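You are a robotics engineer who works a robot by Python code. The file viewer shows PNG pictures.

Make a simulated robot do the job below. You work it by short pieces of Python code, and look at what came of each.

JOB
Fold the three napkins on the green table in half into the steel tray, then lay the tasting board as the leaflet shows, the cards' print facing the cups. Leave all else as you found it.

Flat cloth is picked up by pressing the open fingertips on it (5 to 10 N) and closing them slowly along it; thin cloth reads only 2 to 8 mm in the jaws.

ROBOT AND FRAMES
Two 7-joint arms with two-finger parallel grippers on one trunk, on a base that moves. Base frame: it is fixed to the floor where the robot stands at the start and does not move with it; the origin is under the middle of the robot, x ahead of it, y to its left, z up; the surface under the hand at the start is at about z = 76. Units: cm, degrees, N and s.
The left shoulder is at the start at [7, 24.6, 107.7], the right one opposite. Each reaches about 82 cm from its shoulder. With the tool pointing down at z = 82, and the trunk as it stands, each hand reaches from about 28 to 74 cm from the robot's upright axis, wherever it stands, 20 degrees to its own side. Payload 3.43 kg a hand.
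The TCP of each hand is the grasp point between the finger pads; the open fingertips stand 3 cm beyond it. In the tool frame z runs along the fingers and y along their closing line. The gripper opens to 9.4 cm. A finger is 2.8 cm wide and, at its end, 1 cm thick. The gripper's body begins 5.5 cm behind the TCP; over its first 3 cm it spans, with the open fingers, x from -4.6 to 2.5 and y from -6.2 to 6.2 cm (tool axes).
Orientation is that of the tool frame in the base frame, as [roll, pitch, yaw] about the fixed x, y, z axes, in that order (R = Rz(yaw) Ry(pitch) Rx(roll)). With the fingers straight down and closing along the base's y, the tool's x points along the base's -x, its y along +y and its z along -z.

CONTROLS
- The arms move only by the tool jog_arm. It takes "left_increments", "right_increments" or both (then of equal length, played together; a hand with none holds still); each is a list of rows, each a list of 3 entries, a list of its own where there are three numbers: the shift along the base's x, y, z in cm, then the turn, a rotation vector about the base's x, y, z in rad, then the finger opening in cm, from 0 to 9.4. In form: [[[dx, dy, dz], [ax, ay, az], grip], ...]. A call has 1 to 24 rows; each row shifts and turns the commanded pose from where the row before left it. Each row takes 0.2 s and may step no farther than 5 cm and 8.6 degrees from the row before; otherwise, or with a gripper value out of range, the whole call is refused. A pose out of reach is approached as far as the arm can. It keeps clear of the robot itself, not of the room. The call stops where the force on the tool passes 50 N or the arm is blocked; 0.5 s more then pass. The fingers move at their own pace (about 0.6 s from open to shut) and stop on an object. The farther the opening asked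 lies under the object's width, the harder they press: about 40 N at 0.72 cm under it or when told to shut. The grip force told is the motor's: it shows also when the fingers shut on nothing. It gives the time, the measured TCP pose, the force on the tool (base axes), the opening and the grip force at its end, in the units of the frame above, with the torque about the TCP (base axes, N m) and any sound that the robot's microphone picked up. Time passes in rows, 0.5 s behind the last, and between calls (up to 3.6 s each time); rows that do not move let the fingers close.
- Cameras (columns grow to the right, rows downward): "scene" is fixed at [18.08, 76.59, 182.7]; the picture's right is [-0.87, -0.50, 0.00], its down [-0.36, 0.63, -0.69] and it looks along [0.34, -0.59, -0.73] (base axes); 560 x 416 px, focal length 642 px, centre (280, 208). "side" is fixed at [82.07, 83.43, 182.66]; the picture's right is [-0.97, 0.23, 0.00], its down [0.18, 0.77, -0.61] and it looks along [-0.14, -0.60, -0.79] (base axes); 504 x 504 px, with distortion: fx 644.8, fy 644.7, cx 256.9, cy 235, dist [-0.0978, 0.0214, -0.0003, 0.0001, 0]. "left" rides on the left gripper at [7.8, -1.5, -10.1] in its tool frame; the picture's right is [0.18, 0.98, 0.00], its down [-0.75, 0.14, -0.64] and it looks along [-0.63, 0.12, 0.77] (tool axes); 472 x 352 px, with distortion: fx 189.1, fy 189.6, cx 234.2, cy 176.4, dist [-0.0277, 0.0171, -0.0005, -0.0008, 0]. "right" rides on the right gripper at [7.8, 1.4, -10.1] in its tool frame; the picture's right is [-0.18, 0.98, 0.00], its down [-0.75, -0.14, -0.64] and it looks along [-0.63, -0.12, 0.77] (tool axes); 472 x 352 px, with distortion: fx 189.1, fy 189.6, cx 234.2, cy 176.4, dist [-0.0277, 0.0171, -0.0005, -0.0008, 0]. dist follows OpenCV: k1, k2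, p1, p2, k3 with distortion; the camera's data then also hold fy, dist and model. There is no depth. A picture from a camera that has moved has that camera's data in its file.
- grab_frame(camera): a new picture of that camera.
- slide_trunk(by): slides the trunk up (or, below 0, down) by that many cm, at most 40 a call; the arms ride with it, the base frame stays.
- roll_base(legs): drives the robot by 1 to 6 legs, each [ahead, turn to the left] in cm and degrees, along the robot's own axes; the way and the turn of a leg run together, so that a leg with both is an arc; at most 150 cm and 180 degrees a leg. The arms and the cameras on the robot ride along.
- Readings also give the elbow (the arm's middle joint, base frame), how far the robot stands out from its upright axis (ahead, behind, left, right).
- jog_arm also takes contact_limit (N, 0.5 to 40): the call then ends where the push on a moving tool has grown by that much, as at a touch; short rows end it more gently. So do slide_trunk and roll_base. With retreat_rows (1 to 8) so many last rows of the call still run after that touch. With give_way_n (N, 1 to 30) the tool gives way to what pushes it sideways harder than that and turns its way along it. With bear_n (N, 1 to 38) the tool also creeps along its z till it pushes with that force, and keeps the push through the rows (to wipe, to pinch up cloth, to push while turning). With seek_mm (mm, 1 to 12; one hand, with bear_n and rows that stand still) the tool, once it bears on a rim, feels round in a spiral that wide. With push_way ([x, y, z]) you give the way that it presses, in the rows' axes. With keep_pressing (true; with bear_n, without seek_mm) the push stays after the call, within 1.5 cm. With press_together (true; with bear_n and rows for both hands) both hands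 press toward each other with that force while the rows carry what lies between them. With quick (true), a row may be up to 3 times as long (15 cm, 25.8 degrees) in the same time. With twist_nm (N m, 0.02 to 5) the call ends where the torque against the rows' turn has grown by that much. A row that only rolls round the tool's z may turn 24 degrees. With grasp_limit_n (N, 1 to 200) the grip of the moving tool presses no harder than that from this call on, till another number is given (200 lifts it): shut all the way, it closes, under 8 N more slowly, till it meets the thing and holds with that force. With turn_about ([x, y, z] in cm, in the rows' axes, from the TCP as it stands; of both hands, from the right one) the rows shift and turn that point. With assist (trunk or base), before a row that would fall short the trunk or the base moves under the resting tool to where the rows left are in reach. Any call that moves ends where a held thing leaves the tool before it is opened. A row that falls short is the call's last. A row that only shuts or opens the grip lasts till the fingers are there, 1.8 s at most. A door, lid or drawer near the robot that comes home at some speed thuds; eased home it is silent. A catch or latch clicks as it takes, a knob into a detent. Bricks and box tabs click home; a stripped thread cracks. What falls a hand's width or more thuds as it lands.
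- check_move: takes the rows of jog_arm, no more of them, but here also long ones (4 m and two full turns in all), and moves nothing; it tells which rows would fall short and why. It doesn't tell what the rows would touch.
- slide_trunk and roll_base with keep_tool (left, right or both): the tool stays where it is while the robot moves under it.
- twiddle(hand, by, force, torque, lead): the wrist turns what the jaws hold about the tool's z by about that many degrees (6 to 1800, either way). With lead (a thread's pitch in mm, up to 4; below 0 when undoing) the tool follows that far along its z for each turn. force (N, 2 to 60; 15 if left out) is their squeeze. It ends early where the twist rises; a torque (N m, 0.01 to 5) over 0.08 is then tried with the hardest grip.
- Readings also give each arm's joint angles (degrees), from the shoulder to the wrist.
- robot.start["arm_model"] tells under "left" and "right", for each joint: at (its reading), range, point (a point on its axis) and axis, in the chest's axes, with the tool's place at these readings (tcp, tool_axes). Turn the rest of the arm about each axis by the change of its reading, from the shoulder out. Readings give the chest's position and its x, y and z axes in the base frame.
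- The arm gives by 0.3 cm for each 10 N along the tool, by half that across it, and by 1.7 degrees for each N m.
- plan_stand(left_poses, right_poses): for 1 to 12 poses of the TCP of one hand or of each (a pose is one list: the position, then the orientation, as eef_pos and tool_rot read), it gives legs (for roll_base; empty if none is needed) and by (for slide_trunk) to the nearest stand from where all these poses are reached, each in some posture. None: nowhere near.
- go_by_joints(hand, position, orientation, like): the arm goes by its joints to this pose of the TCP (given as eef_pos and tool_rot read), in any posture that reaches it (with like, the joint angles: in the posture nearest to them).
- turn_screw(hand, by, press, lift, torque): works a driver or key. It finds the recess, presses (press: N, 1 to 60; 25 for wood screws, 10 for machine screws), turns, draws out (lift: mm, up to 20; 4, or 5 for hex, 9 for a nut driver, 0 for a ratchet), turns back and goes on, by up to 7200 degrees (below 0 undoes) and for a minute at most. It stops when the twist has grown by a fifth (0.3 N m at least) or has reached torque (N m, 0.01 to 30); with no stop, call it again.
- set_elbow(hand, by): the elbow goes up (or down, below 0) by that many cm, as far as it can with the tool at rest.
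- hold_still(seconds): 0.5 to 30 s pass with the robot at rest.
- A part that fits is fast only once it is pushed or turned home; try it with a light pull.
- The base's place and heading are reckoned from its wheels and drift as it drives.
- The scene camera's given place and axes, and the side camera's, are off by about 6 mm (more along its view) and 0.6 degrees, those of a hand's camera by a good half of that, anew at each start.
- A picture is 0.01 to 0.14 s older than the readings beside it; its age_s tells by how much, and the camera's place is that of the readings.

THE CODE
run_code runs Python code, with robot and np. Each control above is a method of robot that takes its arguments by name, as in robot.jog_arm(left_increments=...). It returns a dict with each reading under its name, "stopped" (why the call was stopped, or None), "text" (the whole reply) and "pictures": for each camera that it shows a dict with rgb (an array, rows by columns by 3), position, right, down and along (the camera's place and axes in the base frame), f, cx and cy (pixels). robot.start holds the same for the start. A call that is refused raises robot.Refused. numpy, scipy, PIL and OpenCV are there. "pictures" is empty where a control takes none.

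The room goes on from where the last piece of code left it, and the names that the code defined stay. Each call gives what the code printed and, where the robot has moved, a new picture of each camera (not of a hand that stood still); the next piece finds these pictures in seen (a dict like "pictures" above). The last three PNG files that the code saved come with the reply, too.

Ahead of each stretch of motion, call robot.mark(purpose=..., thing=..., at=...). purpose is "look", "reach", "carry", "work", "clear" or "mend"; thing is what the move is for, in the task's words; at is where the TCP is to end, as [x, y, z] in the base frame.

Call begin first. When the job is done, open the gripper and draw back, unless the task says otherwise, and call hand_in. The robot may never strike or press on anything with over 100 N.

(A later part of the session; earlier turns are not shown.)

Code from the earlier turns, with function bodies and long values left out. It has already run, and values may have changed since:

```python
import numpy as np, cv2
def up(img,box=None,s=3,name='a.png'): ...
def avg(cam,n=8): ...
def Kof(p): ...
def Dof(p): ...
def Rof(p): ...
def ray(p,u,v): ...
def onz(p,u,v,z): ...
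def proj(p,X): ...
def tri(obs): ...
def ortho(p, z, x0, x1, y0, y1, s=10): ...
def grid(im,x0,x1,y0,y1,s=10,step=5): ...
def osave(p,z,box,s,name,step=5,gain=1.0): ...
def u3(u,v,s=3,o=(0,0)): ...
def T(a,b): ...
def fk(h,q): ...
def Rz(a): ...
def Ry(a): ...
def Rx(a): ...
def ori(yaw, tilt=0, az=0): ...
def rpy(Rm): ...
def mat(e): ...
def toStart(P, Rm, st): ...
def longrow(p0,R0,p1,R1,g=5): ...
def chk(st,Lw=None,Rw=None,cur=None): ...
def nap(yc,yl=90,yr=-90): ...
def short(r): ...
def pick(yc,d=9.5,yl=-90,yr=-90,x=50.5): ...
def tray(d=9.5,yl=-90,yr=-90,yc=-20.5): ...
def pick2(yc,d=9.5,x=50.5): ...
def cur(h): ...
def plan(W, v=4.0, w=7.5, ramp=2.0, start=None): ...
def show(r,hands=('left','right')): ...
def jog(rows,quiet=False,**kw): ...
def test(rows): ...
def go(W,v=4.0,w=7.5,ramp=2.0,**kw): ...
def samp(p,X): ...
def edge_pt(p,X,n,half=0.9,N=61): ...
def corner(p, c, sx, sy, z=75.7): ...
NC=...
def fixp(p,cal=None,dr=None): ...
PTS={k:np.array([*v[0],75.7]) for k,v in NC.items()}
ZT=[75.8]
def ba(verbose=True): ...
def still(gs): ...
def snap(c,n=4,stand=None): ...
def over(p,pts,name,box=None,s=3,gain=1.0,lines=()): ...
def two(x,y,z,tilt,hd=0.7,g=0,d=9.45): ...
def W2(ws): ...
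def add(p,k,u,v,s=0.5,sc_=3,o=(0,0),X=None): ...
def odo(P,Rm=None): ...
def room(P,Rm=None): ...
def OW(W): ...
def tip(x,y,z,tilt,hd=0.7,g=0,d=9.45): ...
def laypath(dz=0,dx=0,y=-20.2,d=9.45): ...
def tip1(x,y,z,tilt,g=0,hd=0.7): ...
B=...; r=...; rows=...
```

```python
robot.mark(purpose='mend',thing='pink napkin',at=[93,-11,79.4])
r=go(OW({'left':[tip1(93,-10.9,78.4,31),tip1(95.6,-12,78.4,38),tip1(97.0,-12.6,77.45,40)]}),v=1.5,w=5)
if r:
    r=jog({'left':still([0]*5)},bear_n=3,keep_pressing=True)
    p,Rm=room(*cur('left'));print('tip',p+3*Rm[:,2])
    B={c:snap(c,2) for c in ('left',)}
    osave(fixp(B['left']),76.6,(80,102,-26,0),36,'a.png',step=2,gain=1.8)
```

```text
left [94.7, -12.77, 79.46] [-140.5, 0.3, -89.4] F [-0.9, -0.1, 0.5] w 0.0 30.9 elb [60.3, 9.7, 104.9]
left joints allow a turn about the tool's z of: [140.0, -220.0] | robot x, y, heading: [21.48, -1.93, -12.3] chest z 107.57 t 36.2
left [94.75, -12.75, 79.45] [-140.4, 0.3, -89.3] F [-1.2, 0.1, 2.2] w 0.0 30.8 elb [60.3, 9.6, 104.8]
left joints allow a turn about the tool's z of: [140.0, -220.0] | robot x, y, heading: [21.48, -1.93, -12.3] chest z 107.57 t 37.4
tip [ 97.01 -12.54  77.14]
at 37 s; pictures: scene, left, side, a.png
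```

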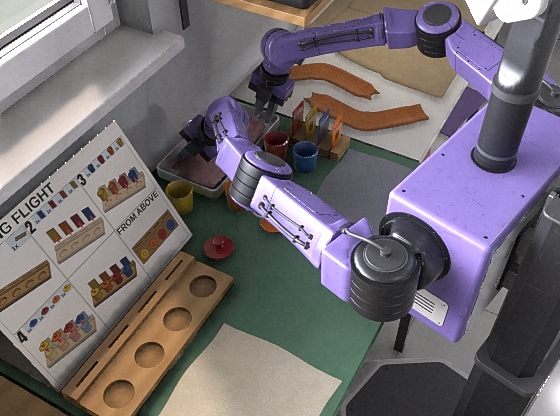

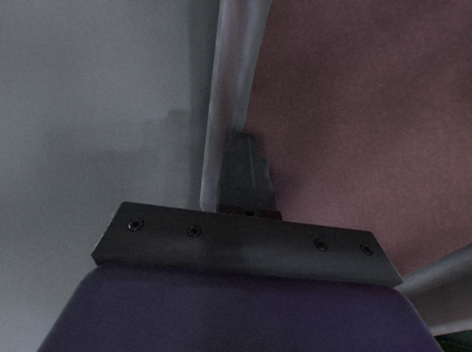

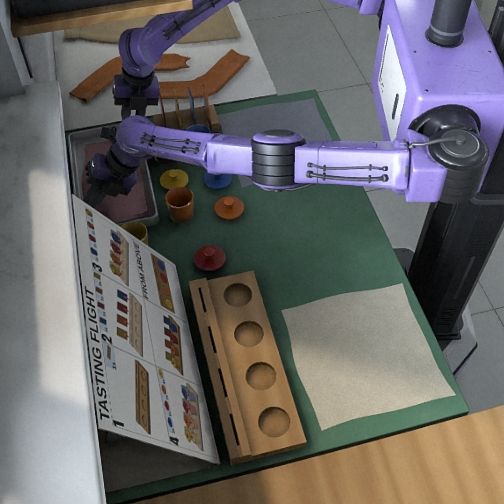

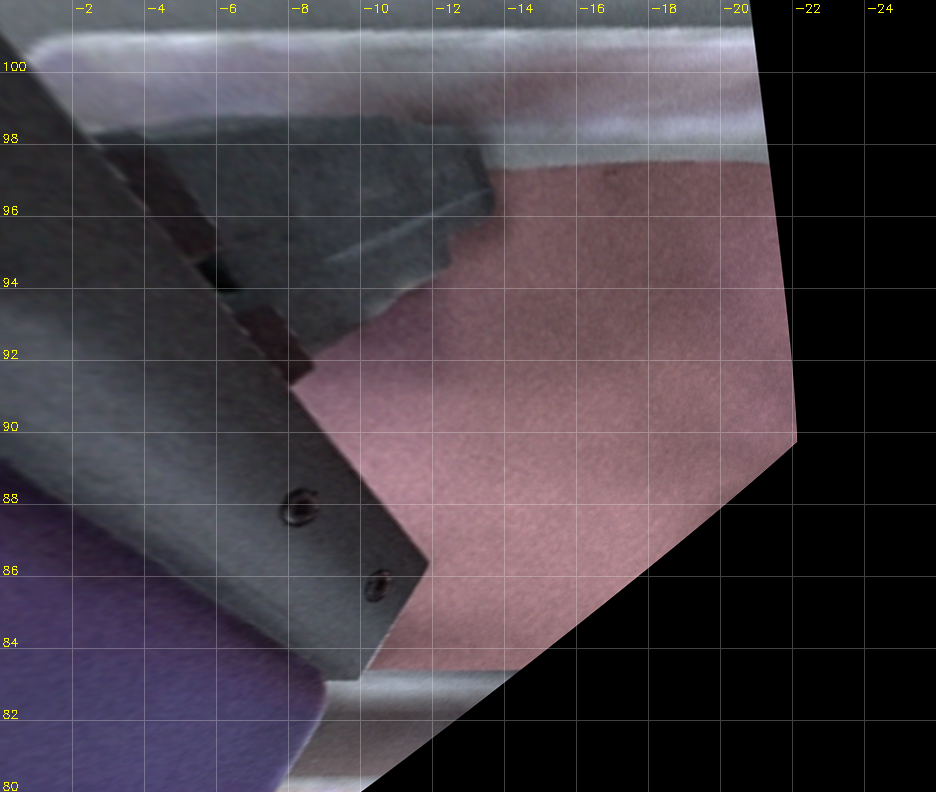

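```python
r=jog({'left':[[[-2.1/8,1.25/8,0],[0,0,0],0]]*8+still([0])},bear_n=3)
robot.mark(purpose='clear',thing='pink napkin',at=[87,-11,86])
r=go(OW({'left':[tip1(94.5,-11.2,79.2,38),tip1(88.5,-11,83.5,24)]}),v=2.2,w=5)
B={c:snap(c,3) for c in ('left','right','side')}
osave(fixp(B['left']),76.6,(80,102,-26,0),36,'a.png',step=2,gain=1.8);osave(fixp(B['right']),76.6,(80,102,-40,-14),36,'b.png',step=2,gain=1.8);osave(fixp(B['side']),76.6,(80,102,-40,0),30,'c.png',step=2,gain=2.2)
```

```text
left [93.13, -11.56, 79.42] [-139.8, -0.1, -89.4] F [1.1, -1.4, 10.4] w 0.0 31.1 elb [61.3, 12.3, 106.7]
left joints allow a turn about the tool's z of: [150.0, -240.0] | robot x, y, heading: [21.48, -1.93, -12.3] chest z 107.58 t 39.5
left [86.9, -11.13, 85.7] [-156.6, 0.2, -89.4] F [0.3, 0.0, 0.5] w 0.0 31.6 elb [61.7, 15.8, 112.4]
left joints allow a turn about the tool's z of: [130.0, -220.0] | robot x, y, heading: [21.48, -1.93, -12.3] chest z 107.57 t 41.4
at 41 s; pictures: scene, left, side, a.png, b.png, c.png
```

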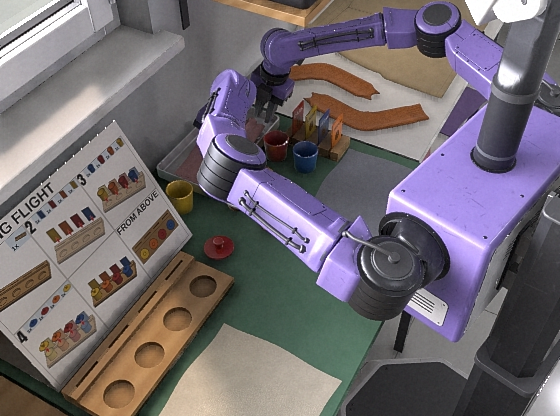

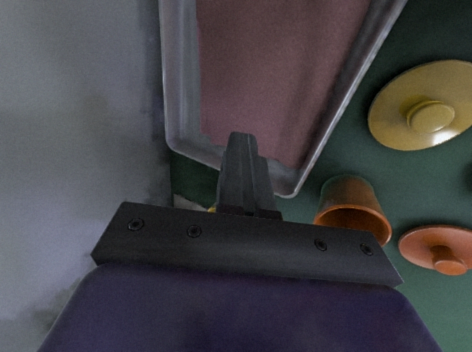

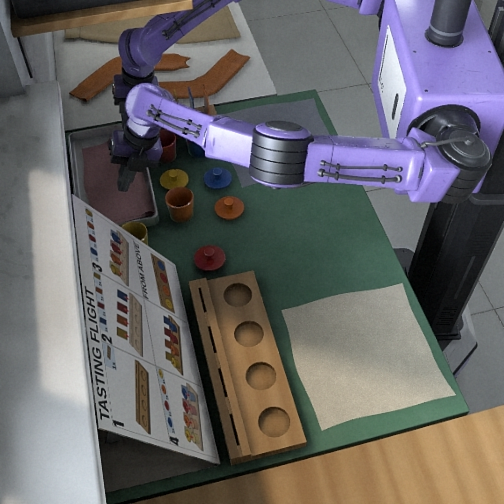

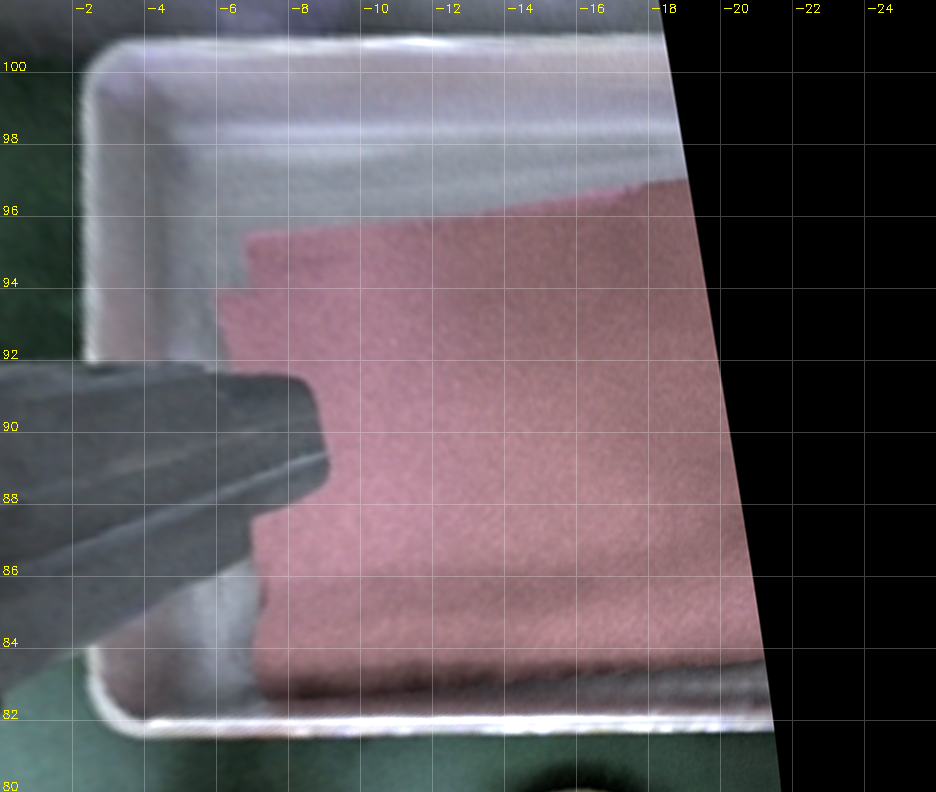

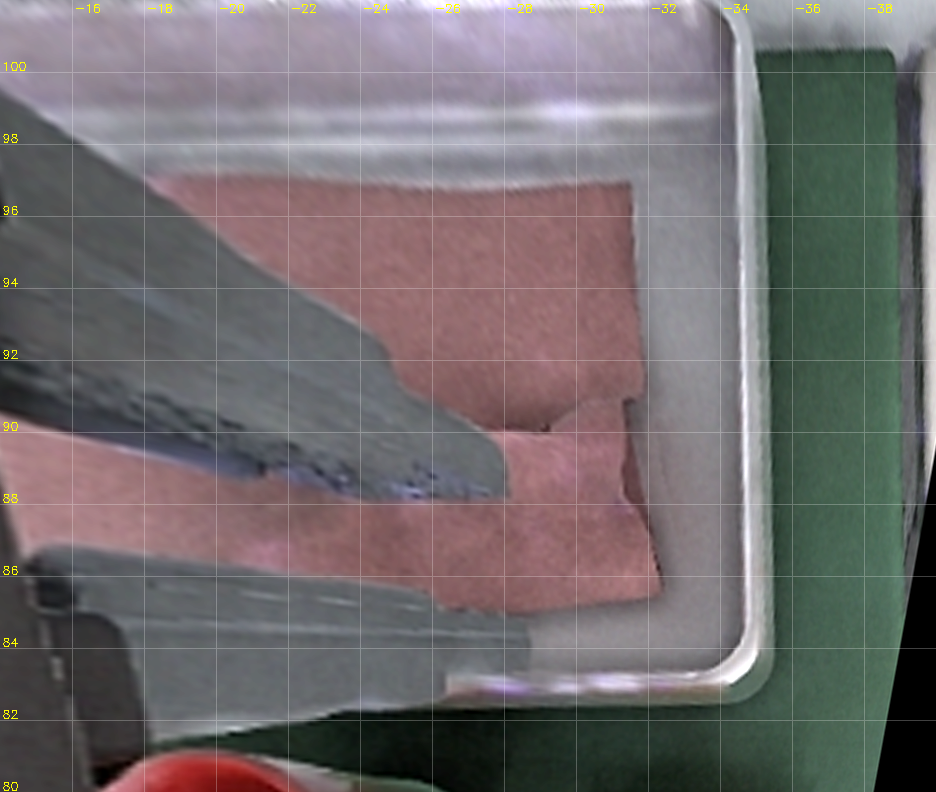

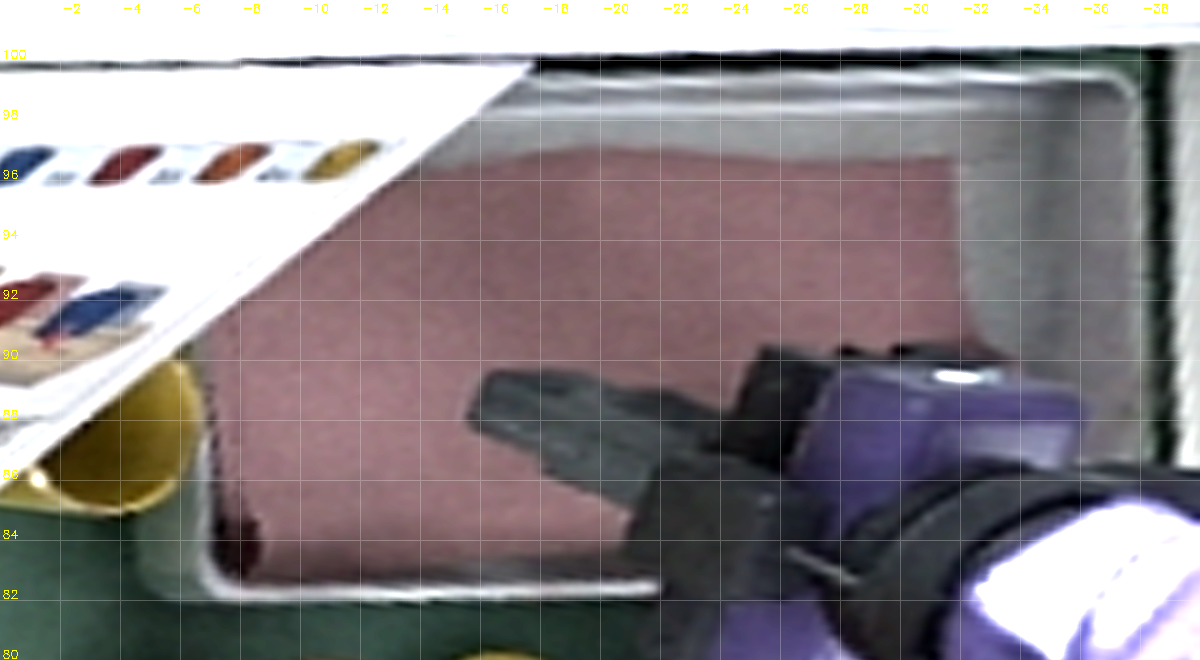

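```python
robot.mark(purpose='reach',thing='blue napkin',at=[50,-14.9,79])
ws=[tip(84.5,-20.4,87.2,30,g=2.5),tip(78,-21,89,36,g=3.5),tip(63,-23.3,88.5,22,1.2,g=5),two(50.35,-24.3,84.5,0,1.7,g=5)]
r=go(OW(W2(ws)),v=4,w=7)
B={c:snap(c,3) for c in ('left','right')}
osave(fixp(B['left']),76.2,(33,75,-30,5),22,'a.png',step=2);osave(fixp(B['right']),76.2,(33,75,-45,-10),22,'b.png',step=2)
for c,k in (('left','bFL'),('left','bNL'),('right','bFR'),('right','bNR')):
    o=corner(fixp(B[c]),PTS[k][:2],*NC[k][1:],z=ZT[0]);print(c,k,o,PTS[k])
```

```text
left [49.7, -15.03, 84.48] [179.9, 0.1, -88.4] F [0.1, 1.0, -0.2] w 4.9 0.1 elb [61.2, 14.7, 114.1]
right [50.23, -33.91, 84.46] [-179.8, 0.0, -88.3] F [0.4, 0.6, 0.0] w 4.9 0.1 elb [26.5, -56.3, 111.6]
left joints allow a turn about the tool's z of: [170.0, -230.0] | right joints allow a turn about the tool's z of: [300.0, -160.0] | robot x, y, heading: [21.48, -1.93, -12.3] chest z 107.57 t 44.8
left bFL (array([ 62.56, -10.77,  76.17]), np.float64(0.021292666440160132)) [ 62.46 -10.99  76.16]
left bNL None [ 37.2  -11.62  76.17]
right bFR (array([ 63.45, -35.67,  76.17]), np.float64(0.09830187354162984)) [ 63.15 -36.14  76.17]
right bNR (array([ 38.08, -36.33,  76.17]), np.float64(0.011782255010192207)) [ 38.08 -36.44  76.19]
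at 45 s; pictures: scene, right, left, side, a.png, b.png
```

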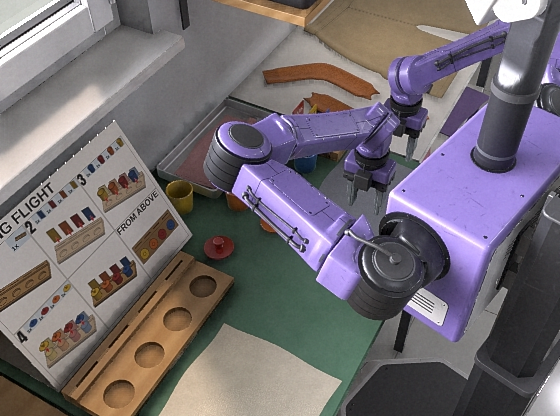

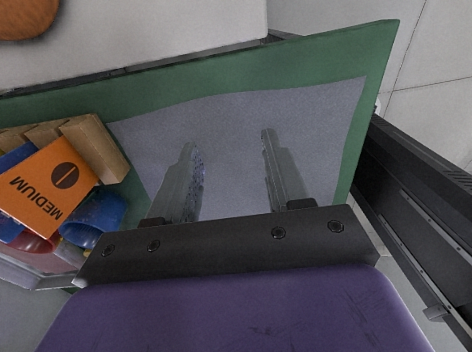

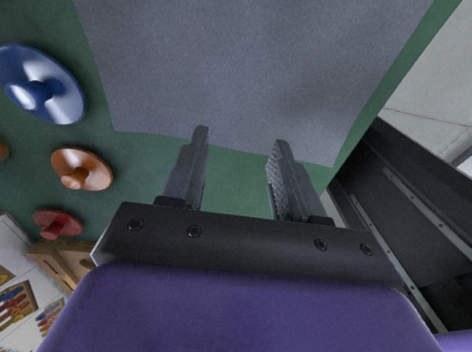

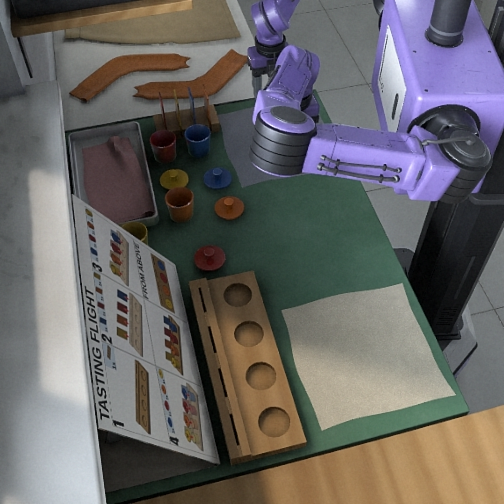

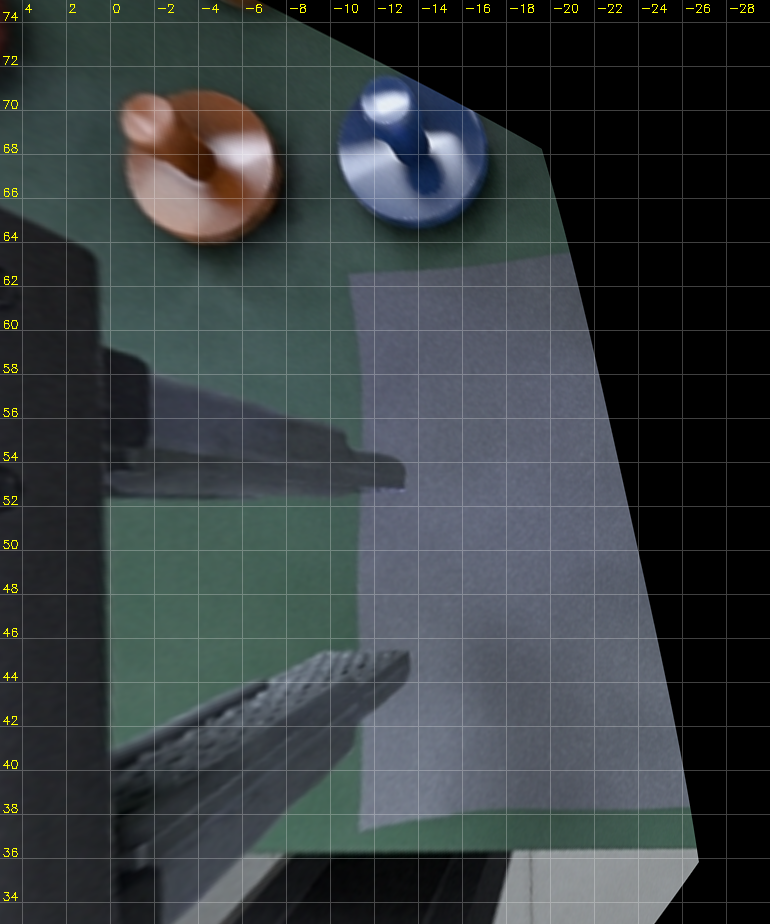

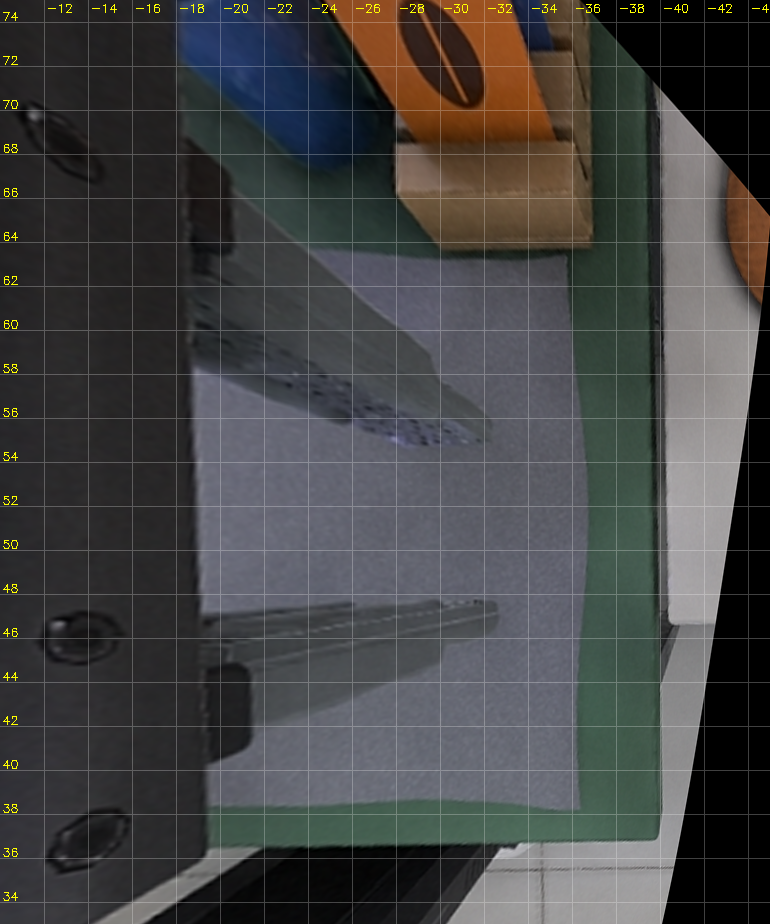

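```python
r=go(OW(W2([two(50.45,-23.95,79.6,0,2.0,g=4.9)])),v=2.5)
T0={h:np.array(r[h+'_torque']) for h in ('left','right')};print(T0)
robot.mark(purpose='work',thing='blue napkin',at=[49.8,-14.7,79])
r=jog({'left':still([4.9]*7),'right':still([4.9]*7)},bear_n=9,keep_pressing=True)
print({h:np.array(r[h+'_torque'])-T0[h] for h in T0})
```

```text
left [49.77, -14.68, 79.61] [179.9, 0.0, -87.9] F [-0.2, 0.3, -0.3] w 4.9 0.0 elb [61.5, 14.1, 111.5]
right [50.42, -33.57, 79.64] [-179.9, 0.0, -88.3] F [0.7, 0.8, 1.2] w 4.9 0.1 elb [28.8, -56.0, 111.1]
left joints allow a turn about the tool's z of: [180.0, -230.0] | right joints allow a turn about the tool's z of: [190.0, -150.0] | robot x, y, heading: [21.48, -1.93, -12.3] chest z 107.57 t 46.2
{'left': array([-0.05, -0.02,  0.  ]), 'right': array([-0.09,  0.11, -0.01])}
left [49.78, -14.71, 79.04] [180.0, 0.0, -87.9] F [0.8, 1.6, 8.8] w 4.9 0.0 elb [61.5, 13.9, 111.1]
right [50.45, -33.57, 79.14] [-179.9, -0.2, -88.3] F [0.2, -1.5, 9.6] w 4.9 0.1 elb [29.1, -56.0, 111.1]
left joints allow a turn about the tool's z of: [180.0, -240.0] | right joints allow a turn about the tool's z of: [190.0, -150.0] | robot x, y, heading: [21.49, -1.93, -12.3] chest z 107.57 t 47.8
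{'left': array([ 0.01,  0.04, -0.03]), 'right': array([-0.04,  0.05,  0.04])}
at 48 s; pictures: scene, right, left, side
```

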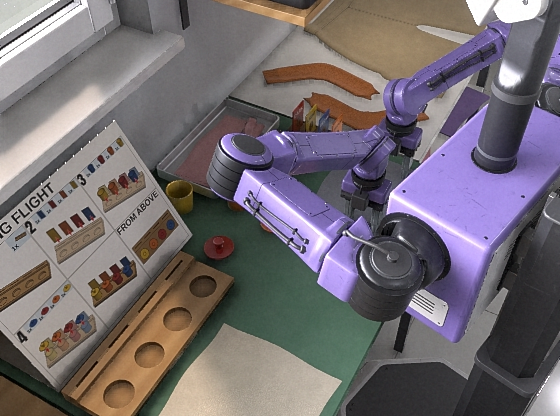

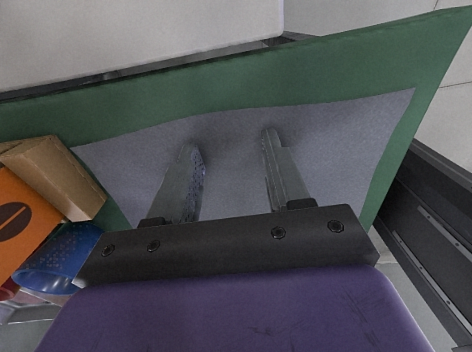

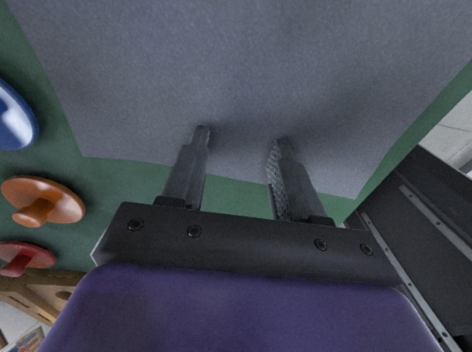

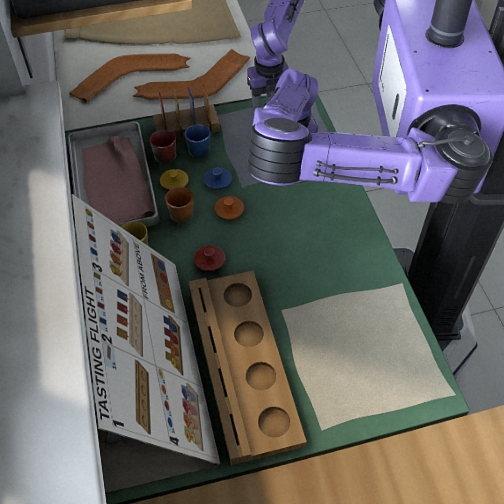

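```python
gs=list(np.linspace(4.9,0,14)[1:])+[0,0]
r=jog({'left':still(gs),'right':still(gs)},bear_n=9)
B={c:snap(c,3) for c in ('left','right')}
osave(fixp(B['left']),76.2,(34,66,-26,-2),28,'a.png',step=2,gain=1.3);osave(fixp(B['right']),76.2,(34,66,-42,-18),28,'b.png',step=2,gain=1.3)
print(room(cur('left')[0]),room(cur('right')[0]))
```

```text
left [49.54, -14.67, 79.05] [180.0, -0.1, -87.7] F [-2.5, -0.3, 7.8] w 0.22 8.5 elb [61.5, 13.9, 111.1]
right [50.37, -33.5, 79.14] [-179.9, 0.0, -88.1] F [-2.3, -1.1, 9.7] w 0.22 11.2 elb [29.2, -55.9, 111.2]
left joints allow a turn about the tool's z of: [180.0, -240.0] | right joints allow a turn about the tool's z of: [190.0, -150.0] | robot x, y, heading: [21.48, -1.93, -12.3] chest z 107.58 t 55.9
[ 49.88 -14.49  79.05] [ 50.71 -33.32  79.14]
at 56 s; pictures: scene, right, left, side, a.png, b.png
```

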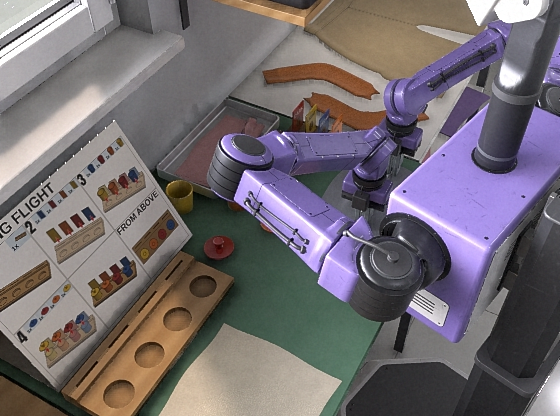

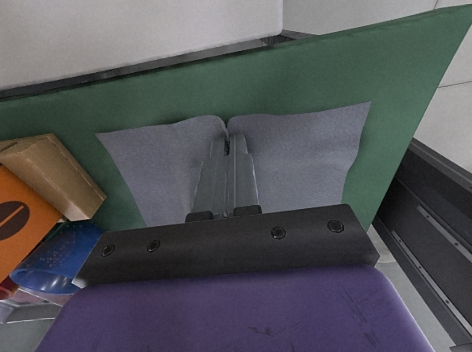

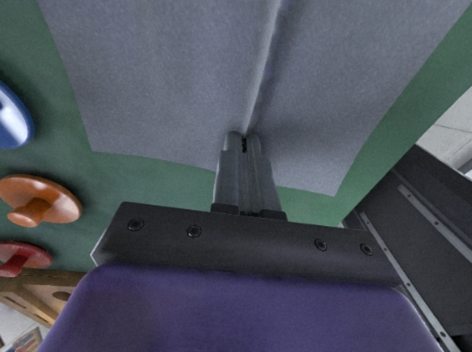

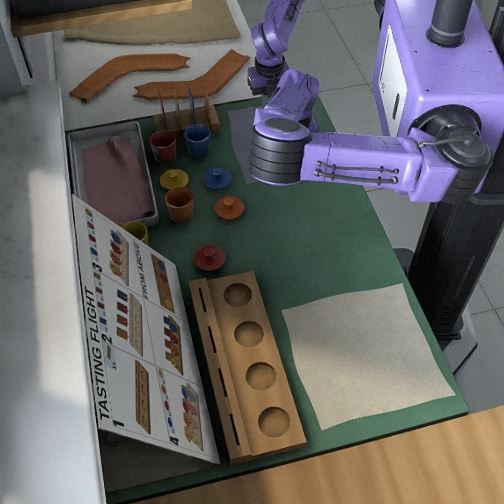

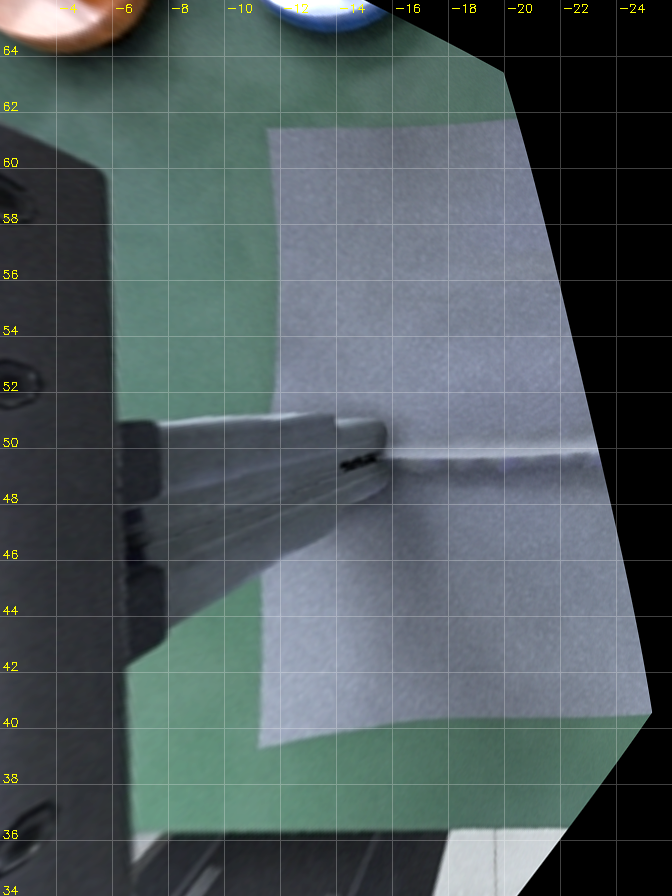

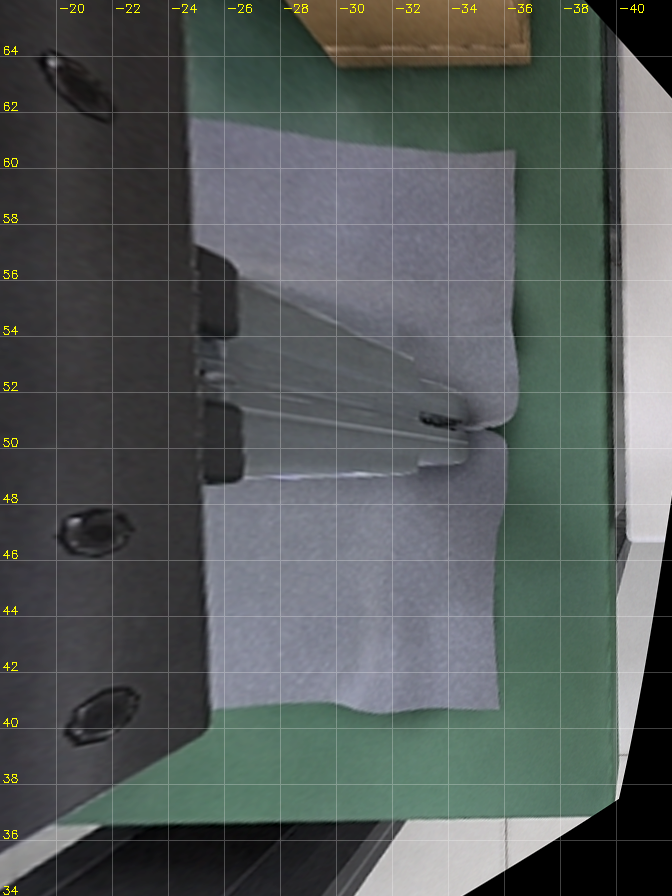

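```python
print(r['text'])
q=robot.grab_frame(camera='right');print(q['text'])
over(B['right'],{},'a.png',(170,90,290,190),8,1.4);over(B['left'],{},'b.png',(190,90,310,190),8,1.4)
```

```text
time: 55.9
left_eef_pos: [49.54, -14.67, 79.05]
left_tool_rot: [180.0, -0.1, -87.7]
left_wrist_force: [-2.5, -0.3, 7.8]
left_mean force: [-2.49, -0.08, 8.94]
left_torque: [0.07, 0.08, 0.02]
left_grip_width: 0.22
left_grip_force: 8.5
left_joint angles: [99.1, 4.7, 67.9, 112.3, 68.3, 78.9, 7.9]
left_elbow: [61.5, 13.9, 111.1]
right_eef_pos: [50.37, -33.5, 79.14]
right_tool_rot: [-179.9, 0.0, -88.1]
right_wrist_force: [-2.3, -1.1, 9.7]
right_mean force: [-1.04, -0.49, 8.91]
right_torque: [-0.05, 0.1, 0.02]
right_grip_width: 0.22
right_grip_force: 11.2
right_joint angles: [116.3, 68.5, 43.2, 134.7, -76.3, -80.1, -17.2]
right_elbow: [29.2, -55.9, 111.2]
left joints allow a turn about the tool's z of: [180.0, -240.0]
right joints allow a turn about the tool's z of: [190.0, -150.0]
trunk travel left (down, up): [-65.6, 18.4]
robot x, y, heading: [21.48, -1.93, -12.3]
stands out: [42.0, 27.0, 32.0, 58.0]
chest position: [21.1, -2.14, 107.58]
chest axes: [[0.9771, -0.213, 0.0019], [0.213, 0.9771, -0.0002], [-0.0018, 0.0006, 1.0]]
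taken
at 56 s; pictures: a.png, b.png
```

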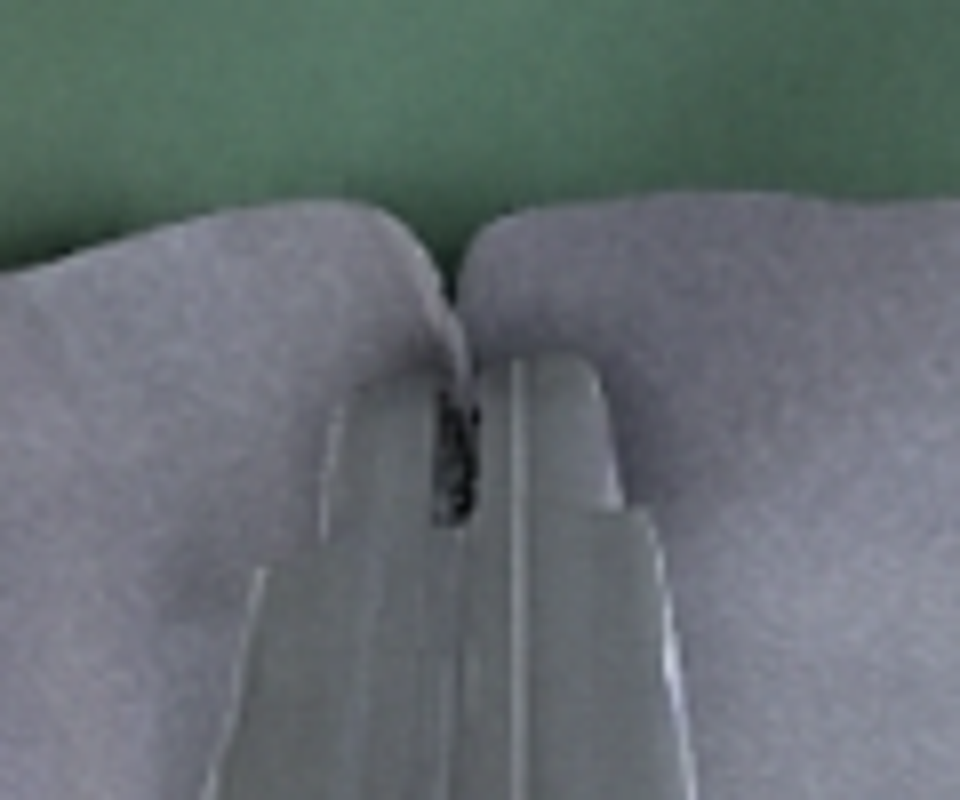

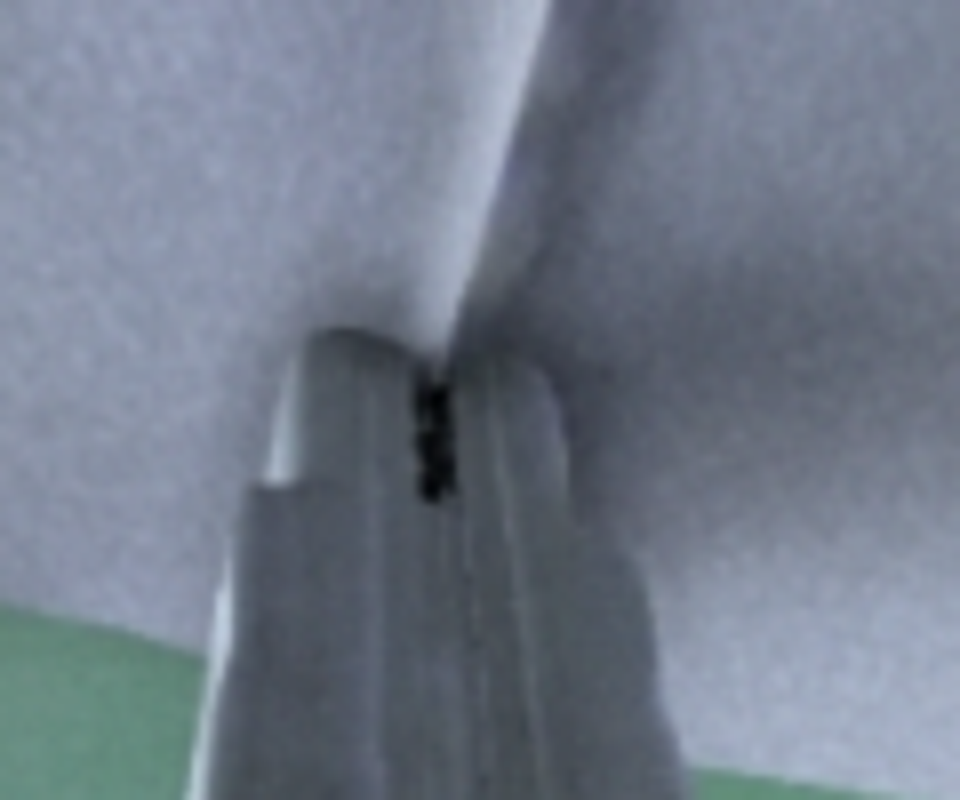

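```python
robot.mark(purpose='carry',thing='blue napkin',at=[58,-8,96.5])
r=go(OW(W2([two(50.6,-23.9,85,2,2.2),two(53,-22.5,92,9,2),two(58,-17.5,96.8,24,1)])),v=2.2,w=5)
B={c:snap(c,2) for c in ('left','right','side','scene')}
up(B['side']['rgb'],(160,20,380,240),5,'a.png');up(B['scene']['rgb'],(220,40,440,260),5,'b.png')
```

```text
left [57.77, -8.26, 96.46] [-155.8, -0.1, -89.0] F [0.0, -0.7, -0.1] w 0.22 7.7 elb [57.1, 22.8, 124.2]
right [57.94, -27.19, 96.44] [-156.3, 0.3, -88.9] F [-1.2, 0.1, -0.7] w 0.22 11.3 elb [30.1, -53.9, 118.0]
left joints allow a turn about the tool's z of: [170.0, -220.0] | right joints allow a turn about the tool's z of: [190.0, -170.0] | robot x, y, heading: [21.48, -1.93, -12.3] chest z 107.58 t 59.0
at 60 s; pictures: scene, right, left, side, a.png, b.png
```

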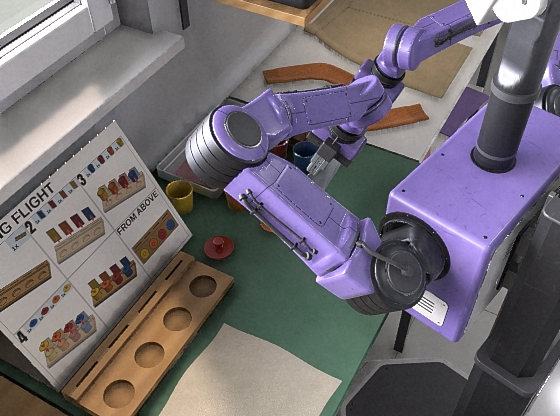

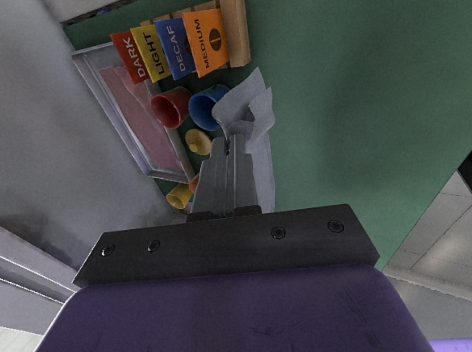

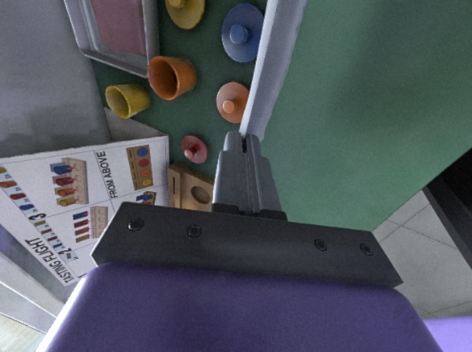

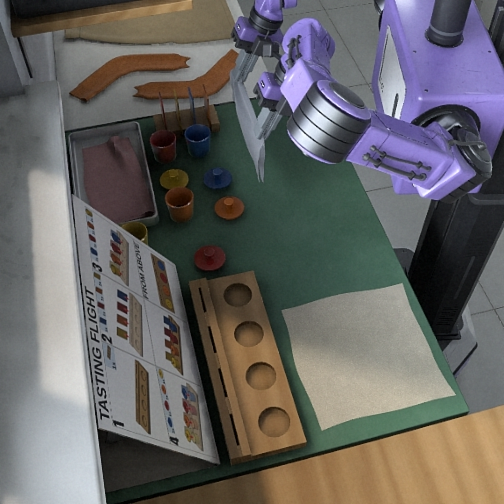

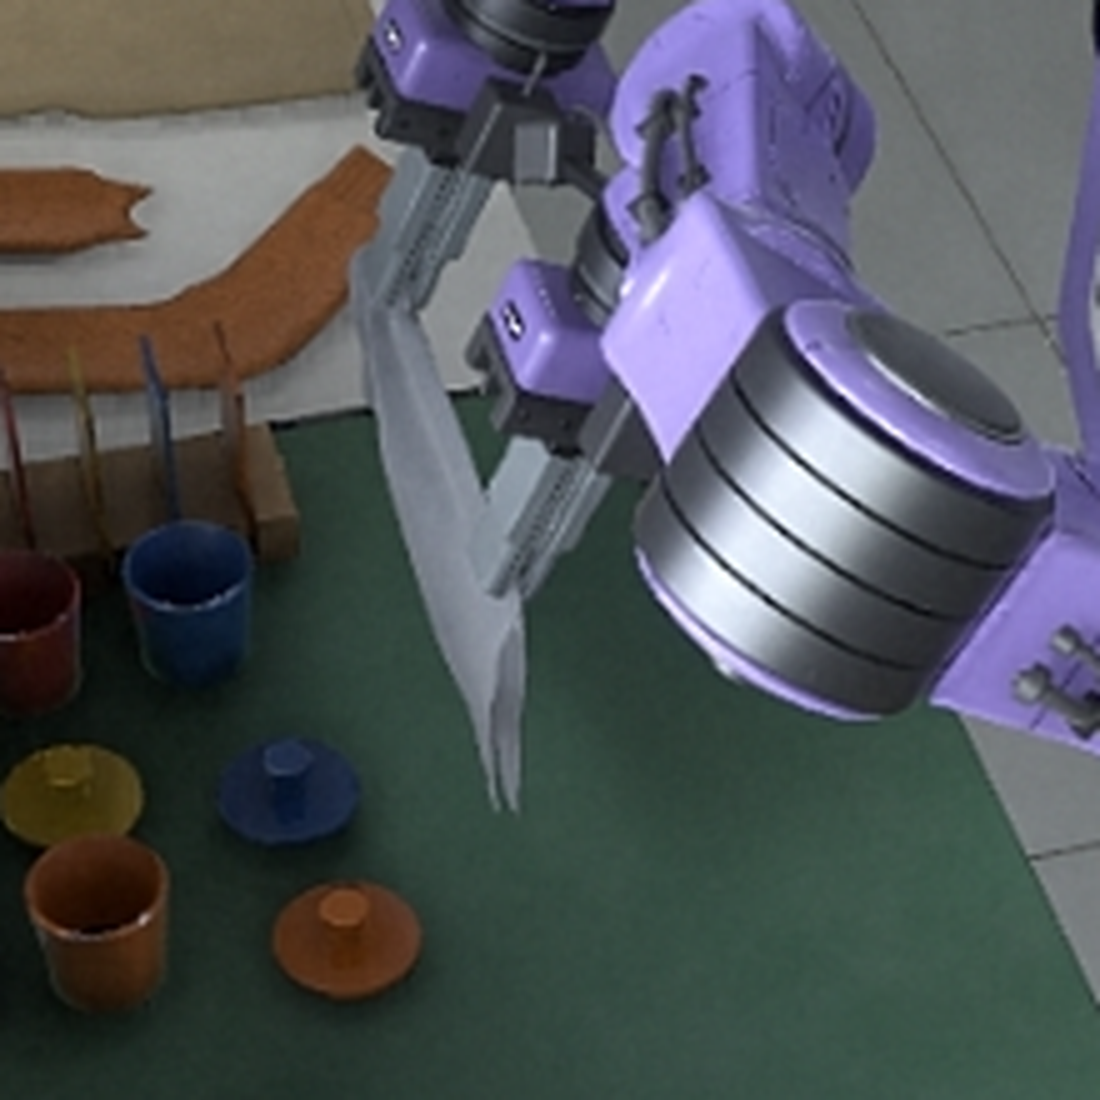

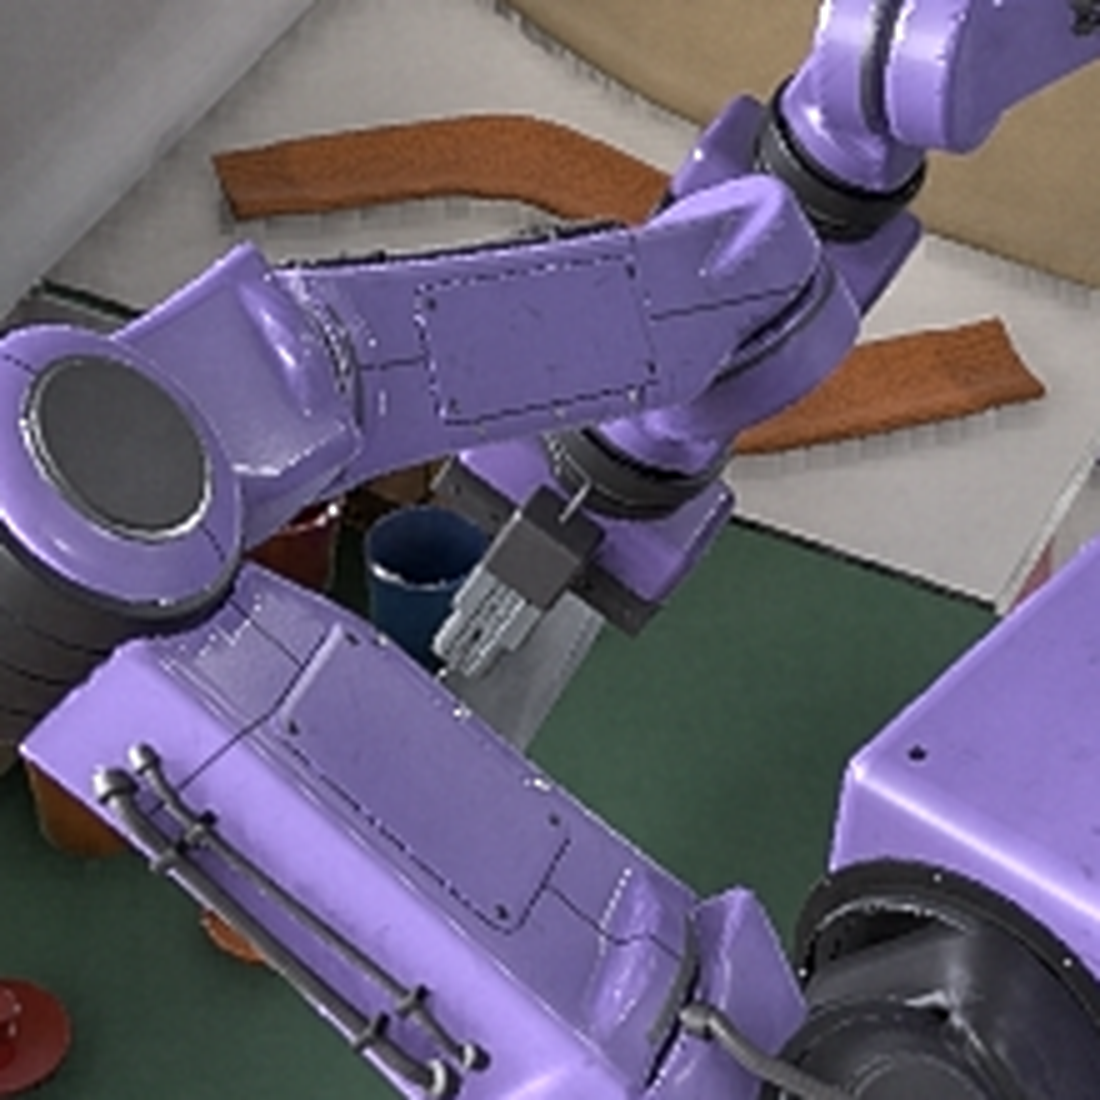

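```python
B['right']=snap('right',8)
over(B['right'],{},'a.png',(170,50,310,215),7,1.6);over(B['left'],{},'b.png',(190,0,340,165),6,1.3)
```

```text
at 60 s; pictures: a.png, b.png
```

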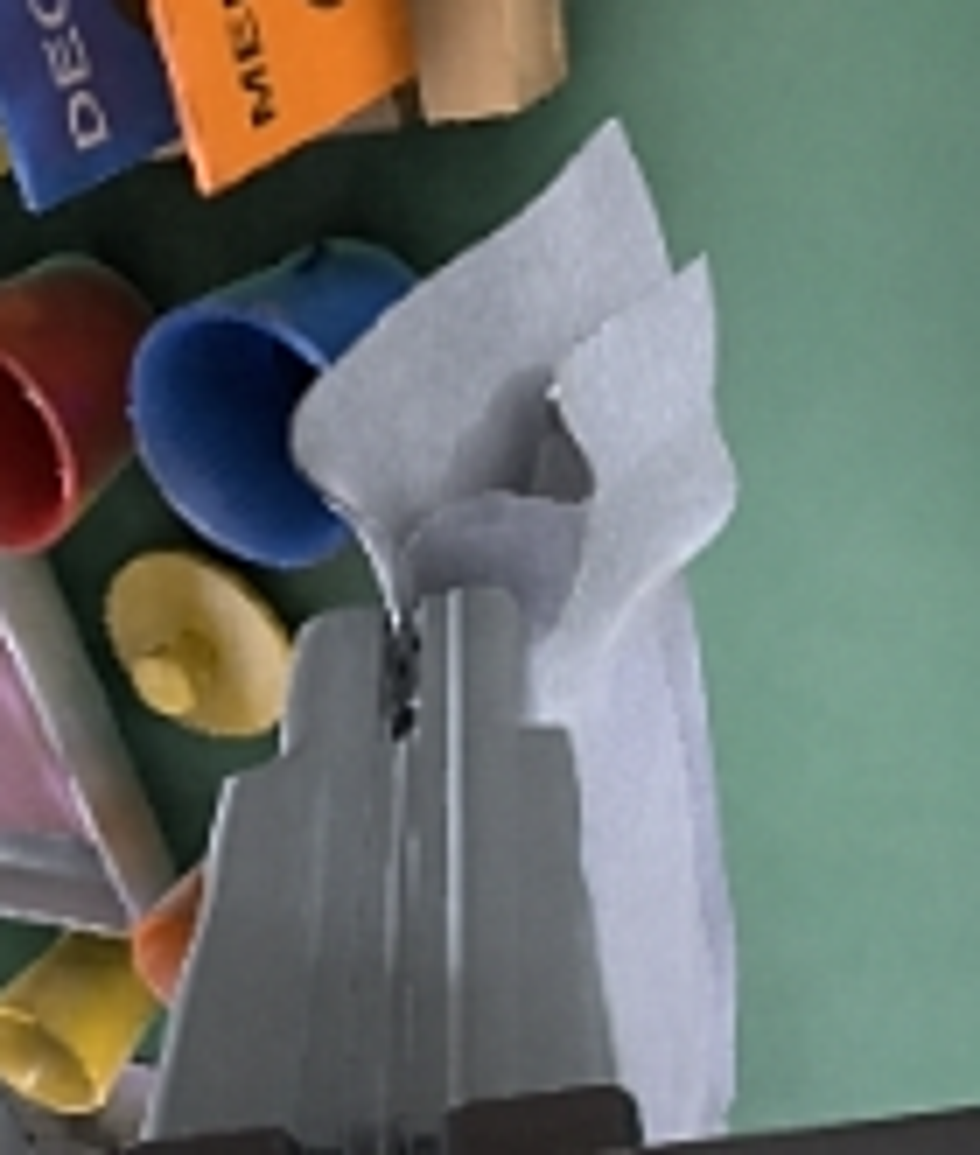

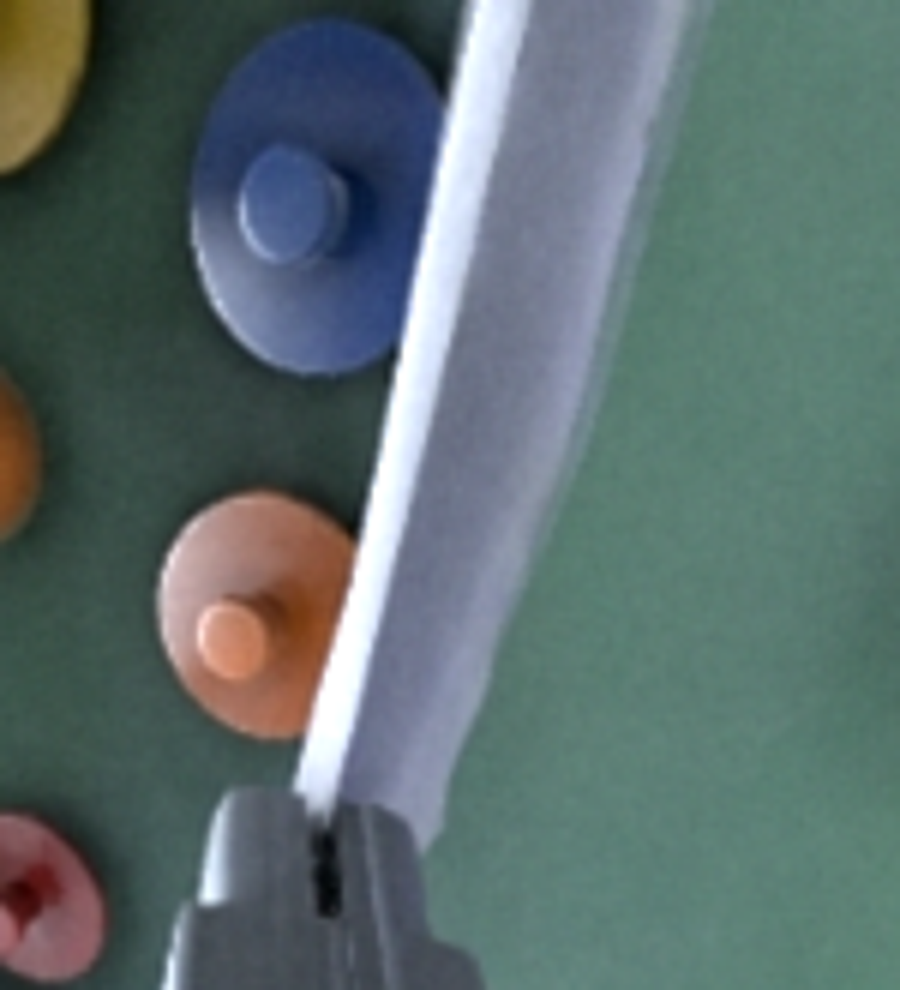

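```python
robot.mark(purpose='carry',thing='blue napkin',at=[94.5,-10.8,91.5])
r=go(OW(W2([two(64,-13,97.2,34,0.5),two(73,-11,97,44,0),two(82.3,-11.3,95.8,52,0),two(90,-17,93.9,48,0.5),two(94.7,-20.3,91.5,42,0.7)])),v=2.0,w=5,ramp=3)
B={c:snap(c,2) for c in ('left','right','side','scene')}
up(B['scene']['rgb'],(120,20,360,240),5,'a.png');over(B['right'],{},'b.png',(150,20,350,215),5,1.8)
```

```text
left [94.18, -10.97, 91.45] [-137.9, 0.2, -89.4] F [-0.7, -0.8, -0.3] w 0.22 8.3 elb [61.3, 14.7, 113.2]
right [94.43, -29.88, 91.52] [-137.8, -0.1, -89.3] F [-1.1, -1.2, 0.2] w 0.22 10.4 elb [49.6, -38.8, 110.4]
left joints allow a turn about the tool's z of: [140.0, -250.0] | right joints allow a turn about the tool's z of: [280.0, -120.0] | robot x, y, heading: [21.48, -1.93, -12.3] chest z 107.48 t 66.7
at 67 s; pictures: scene, right, left, side, a.png, b.png
```

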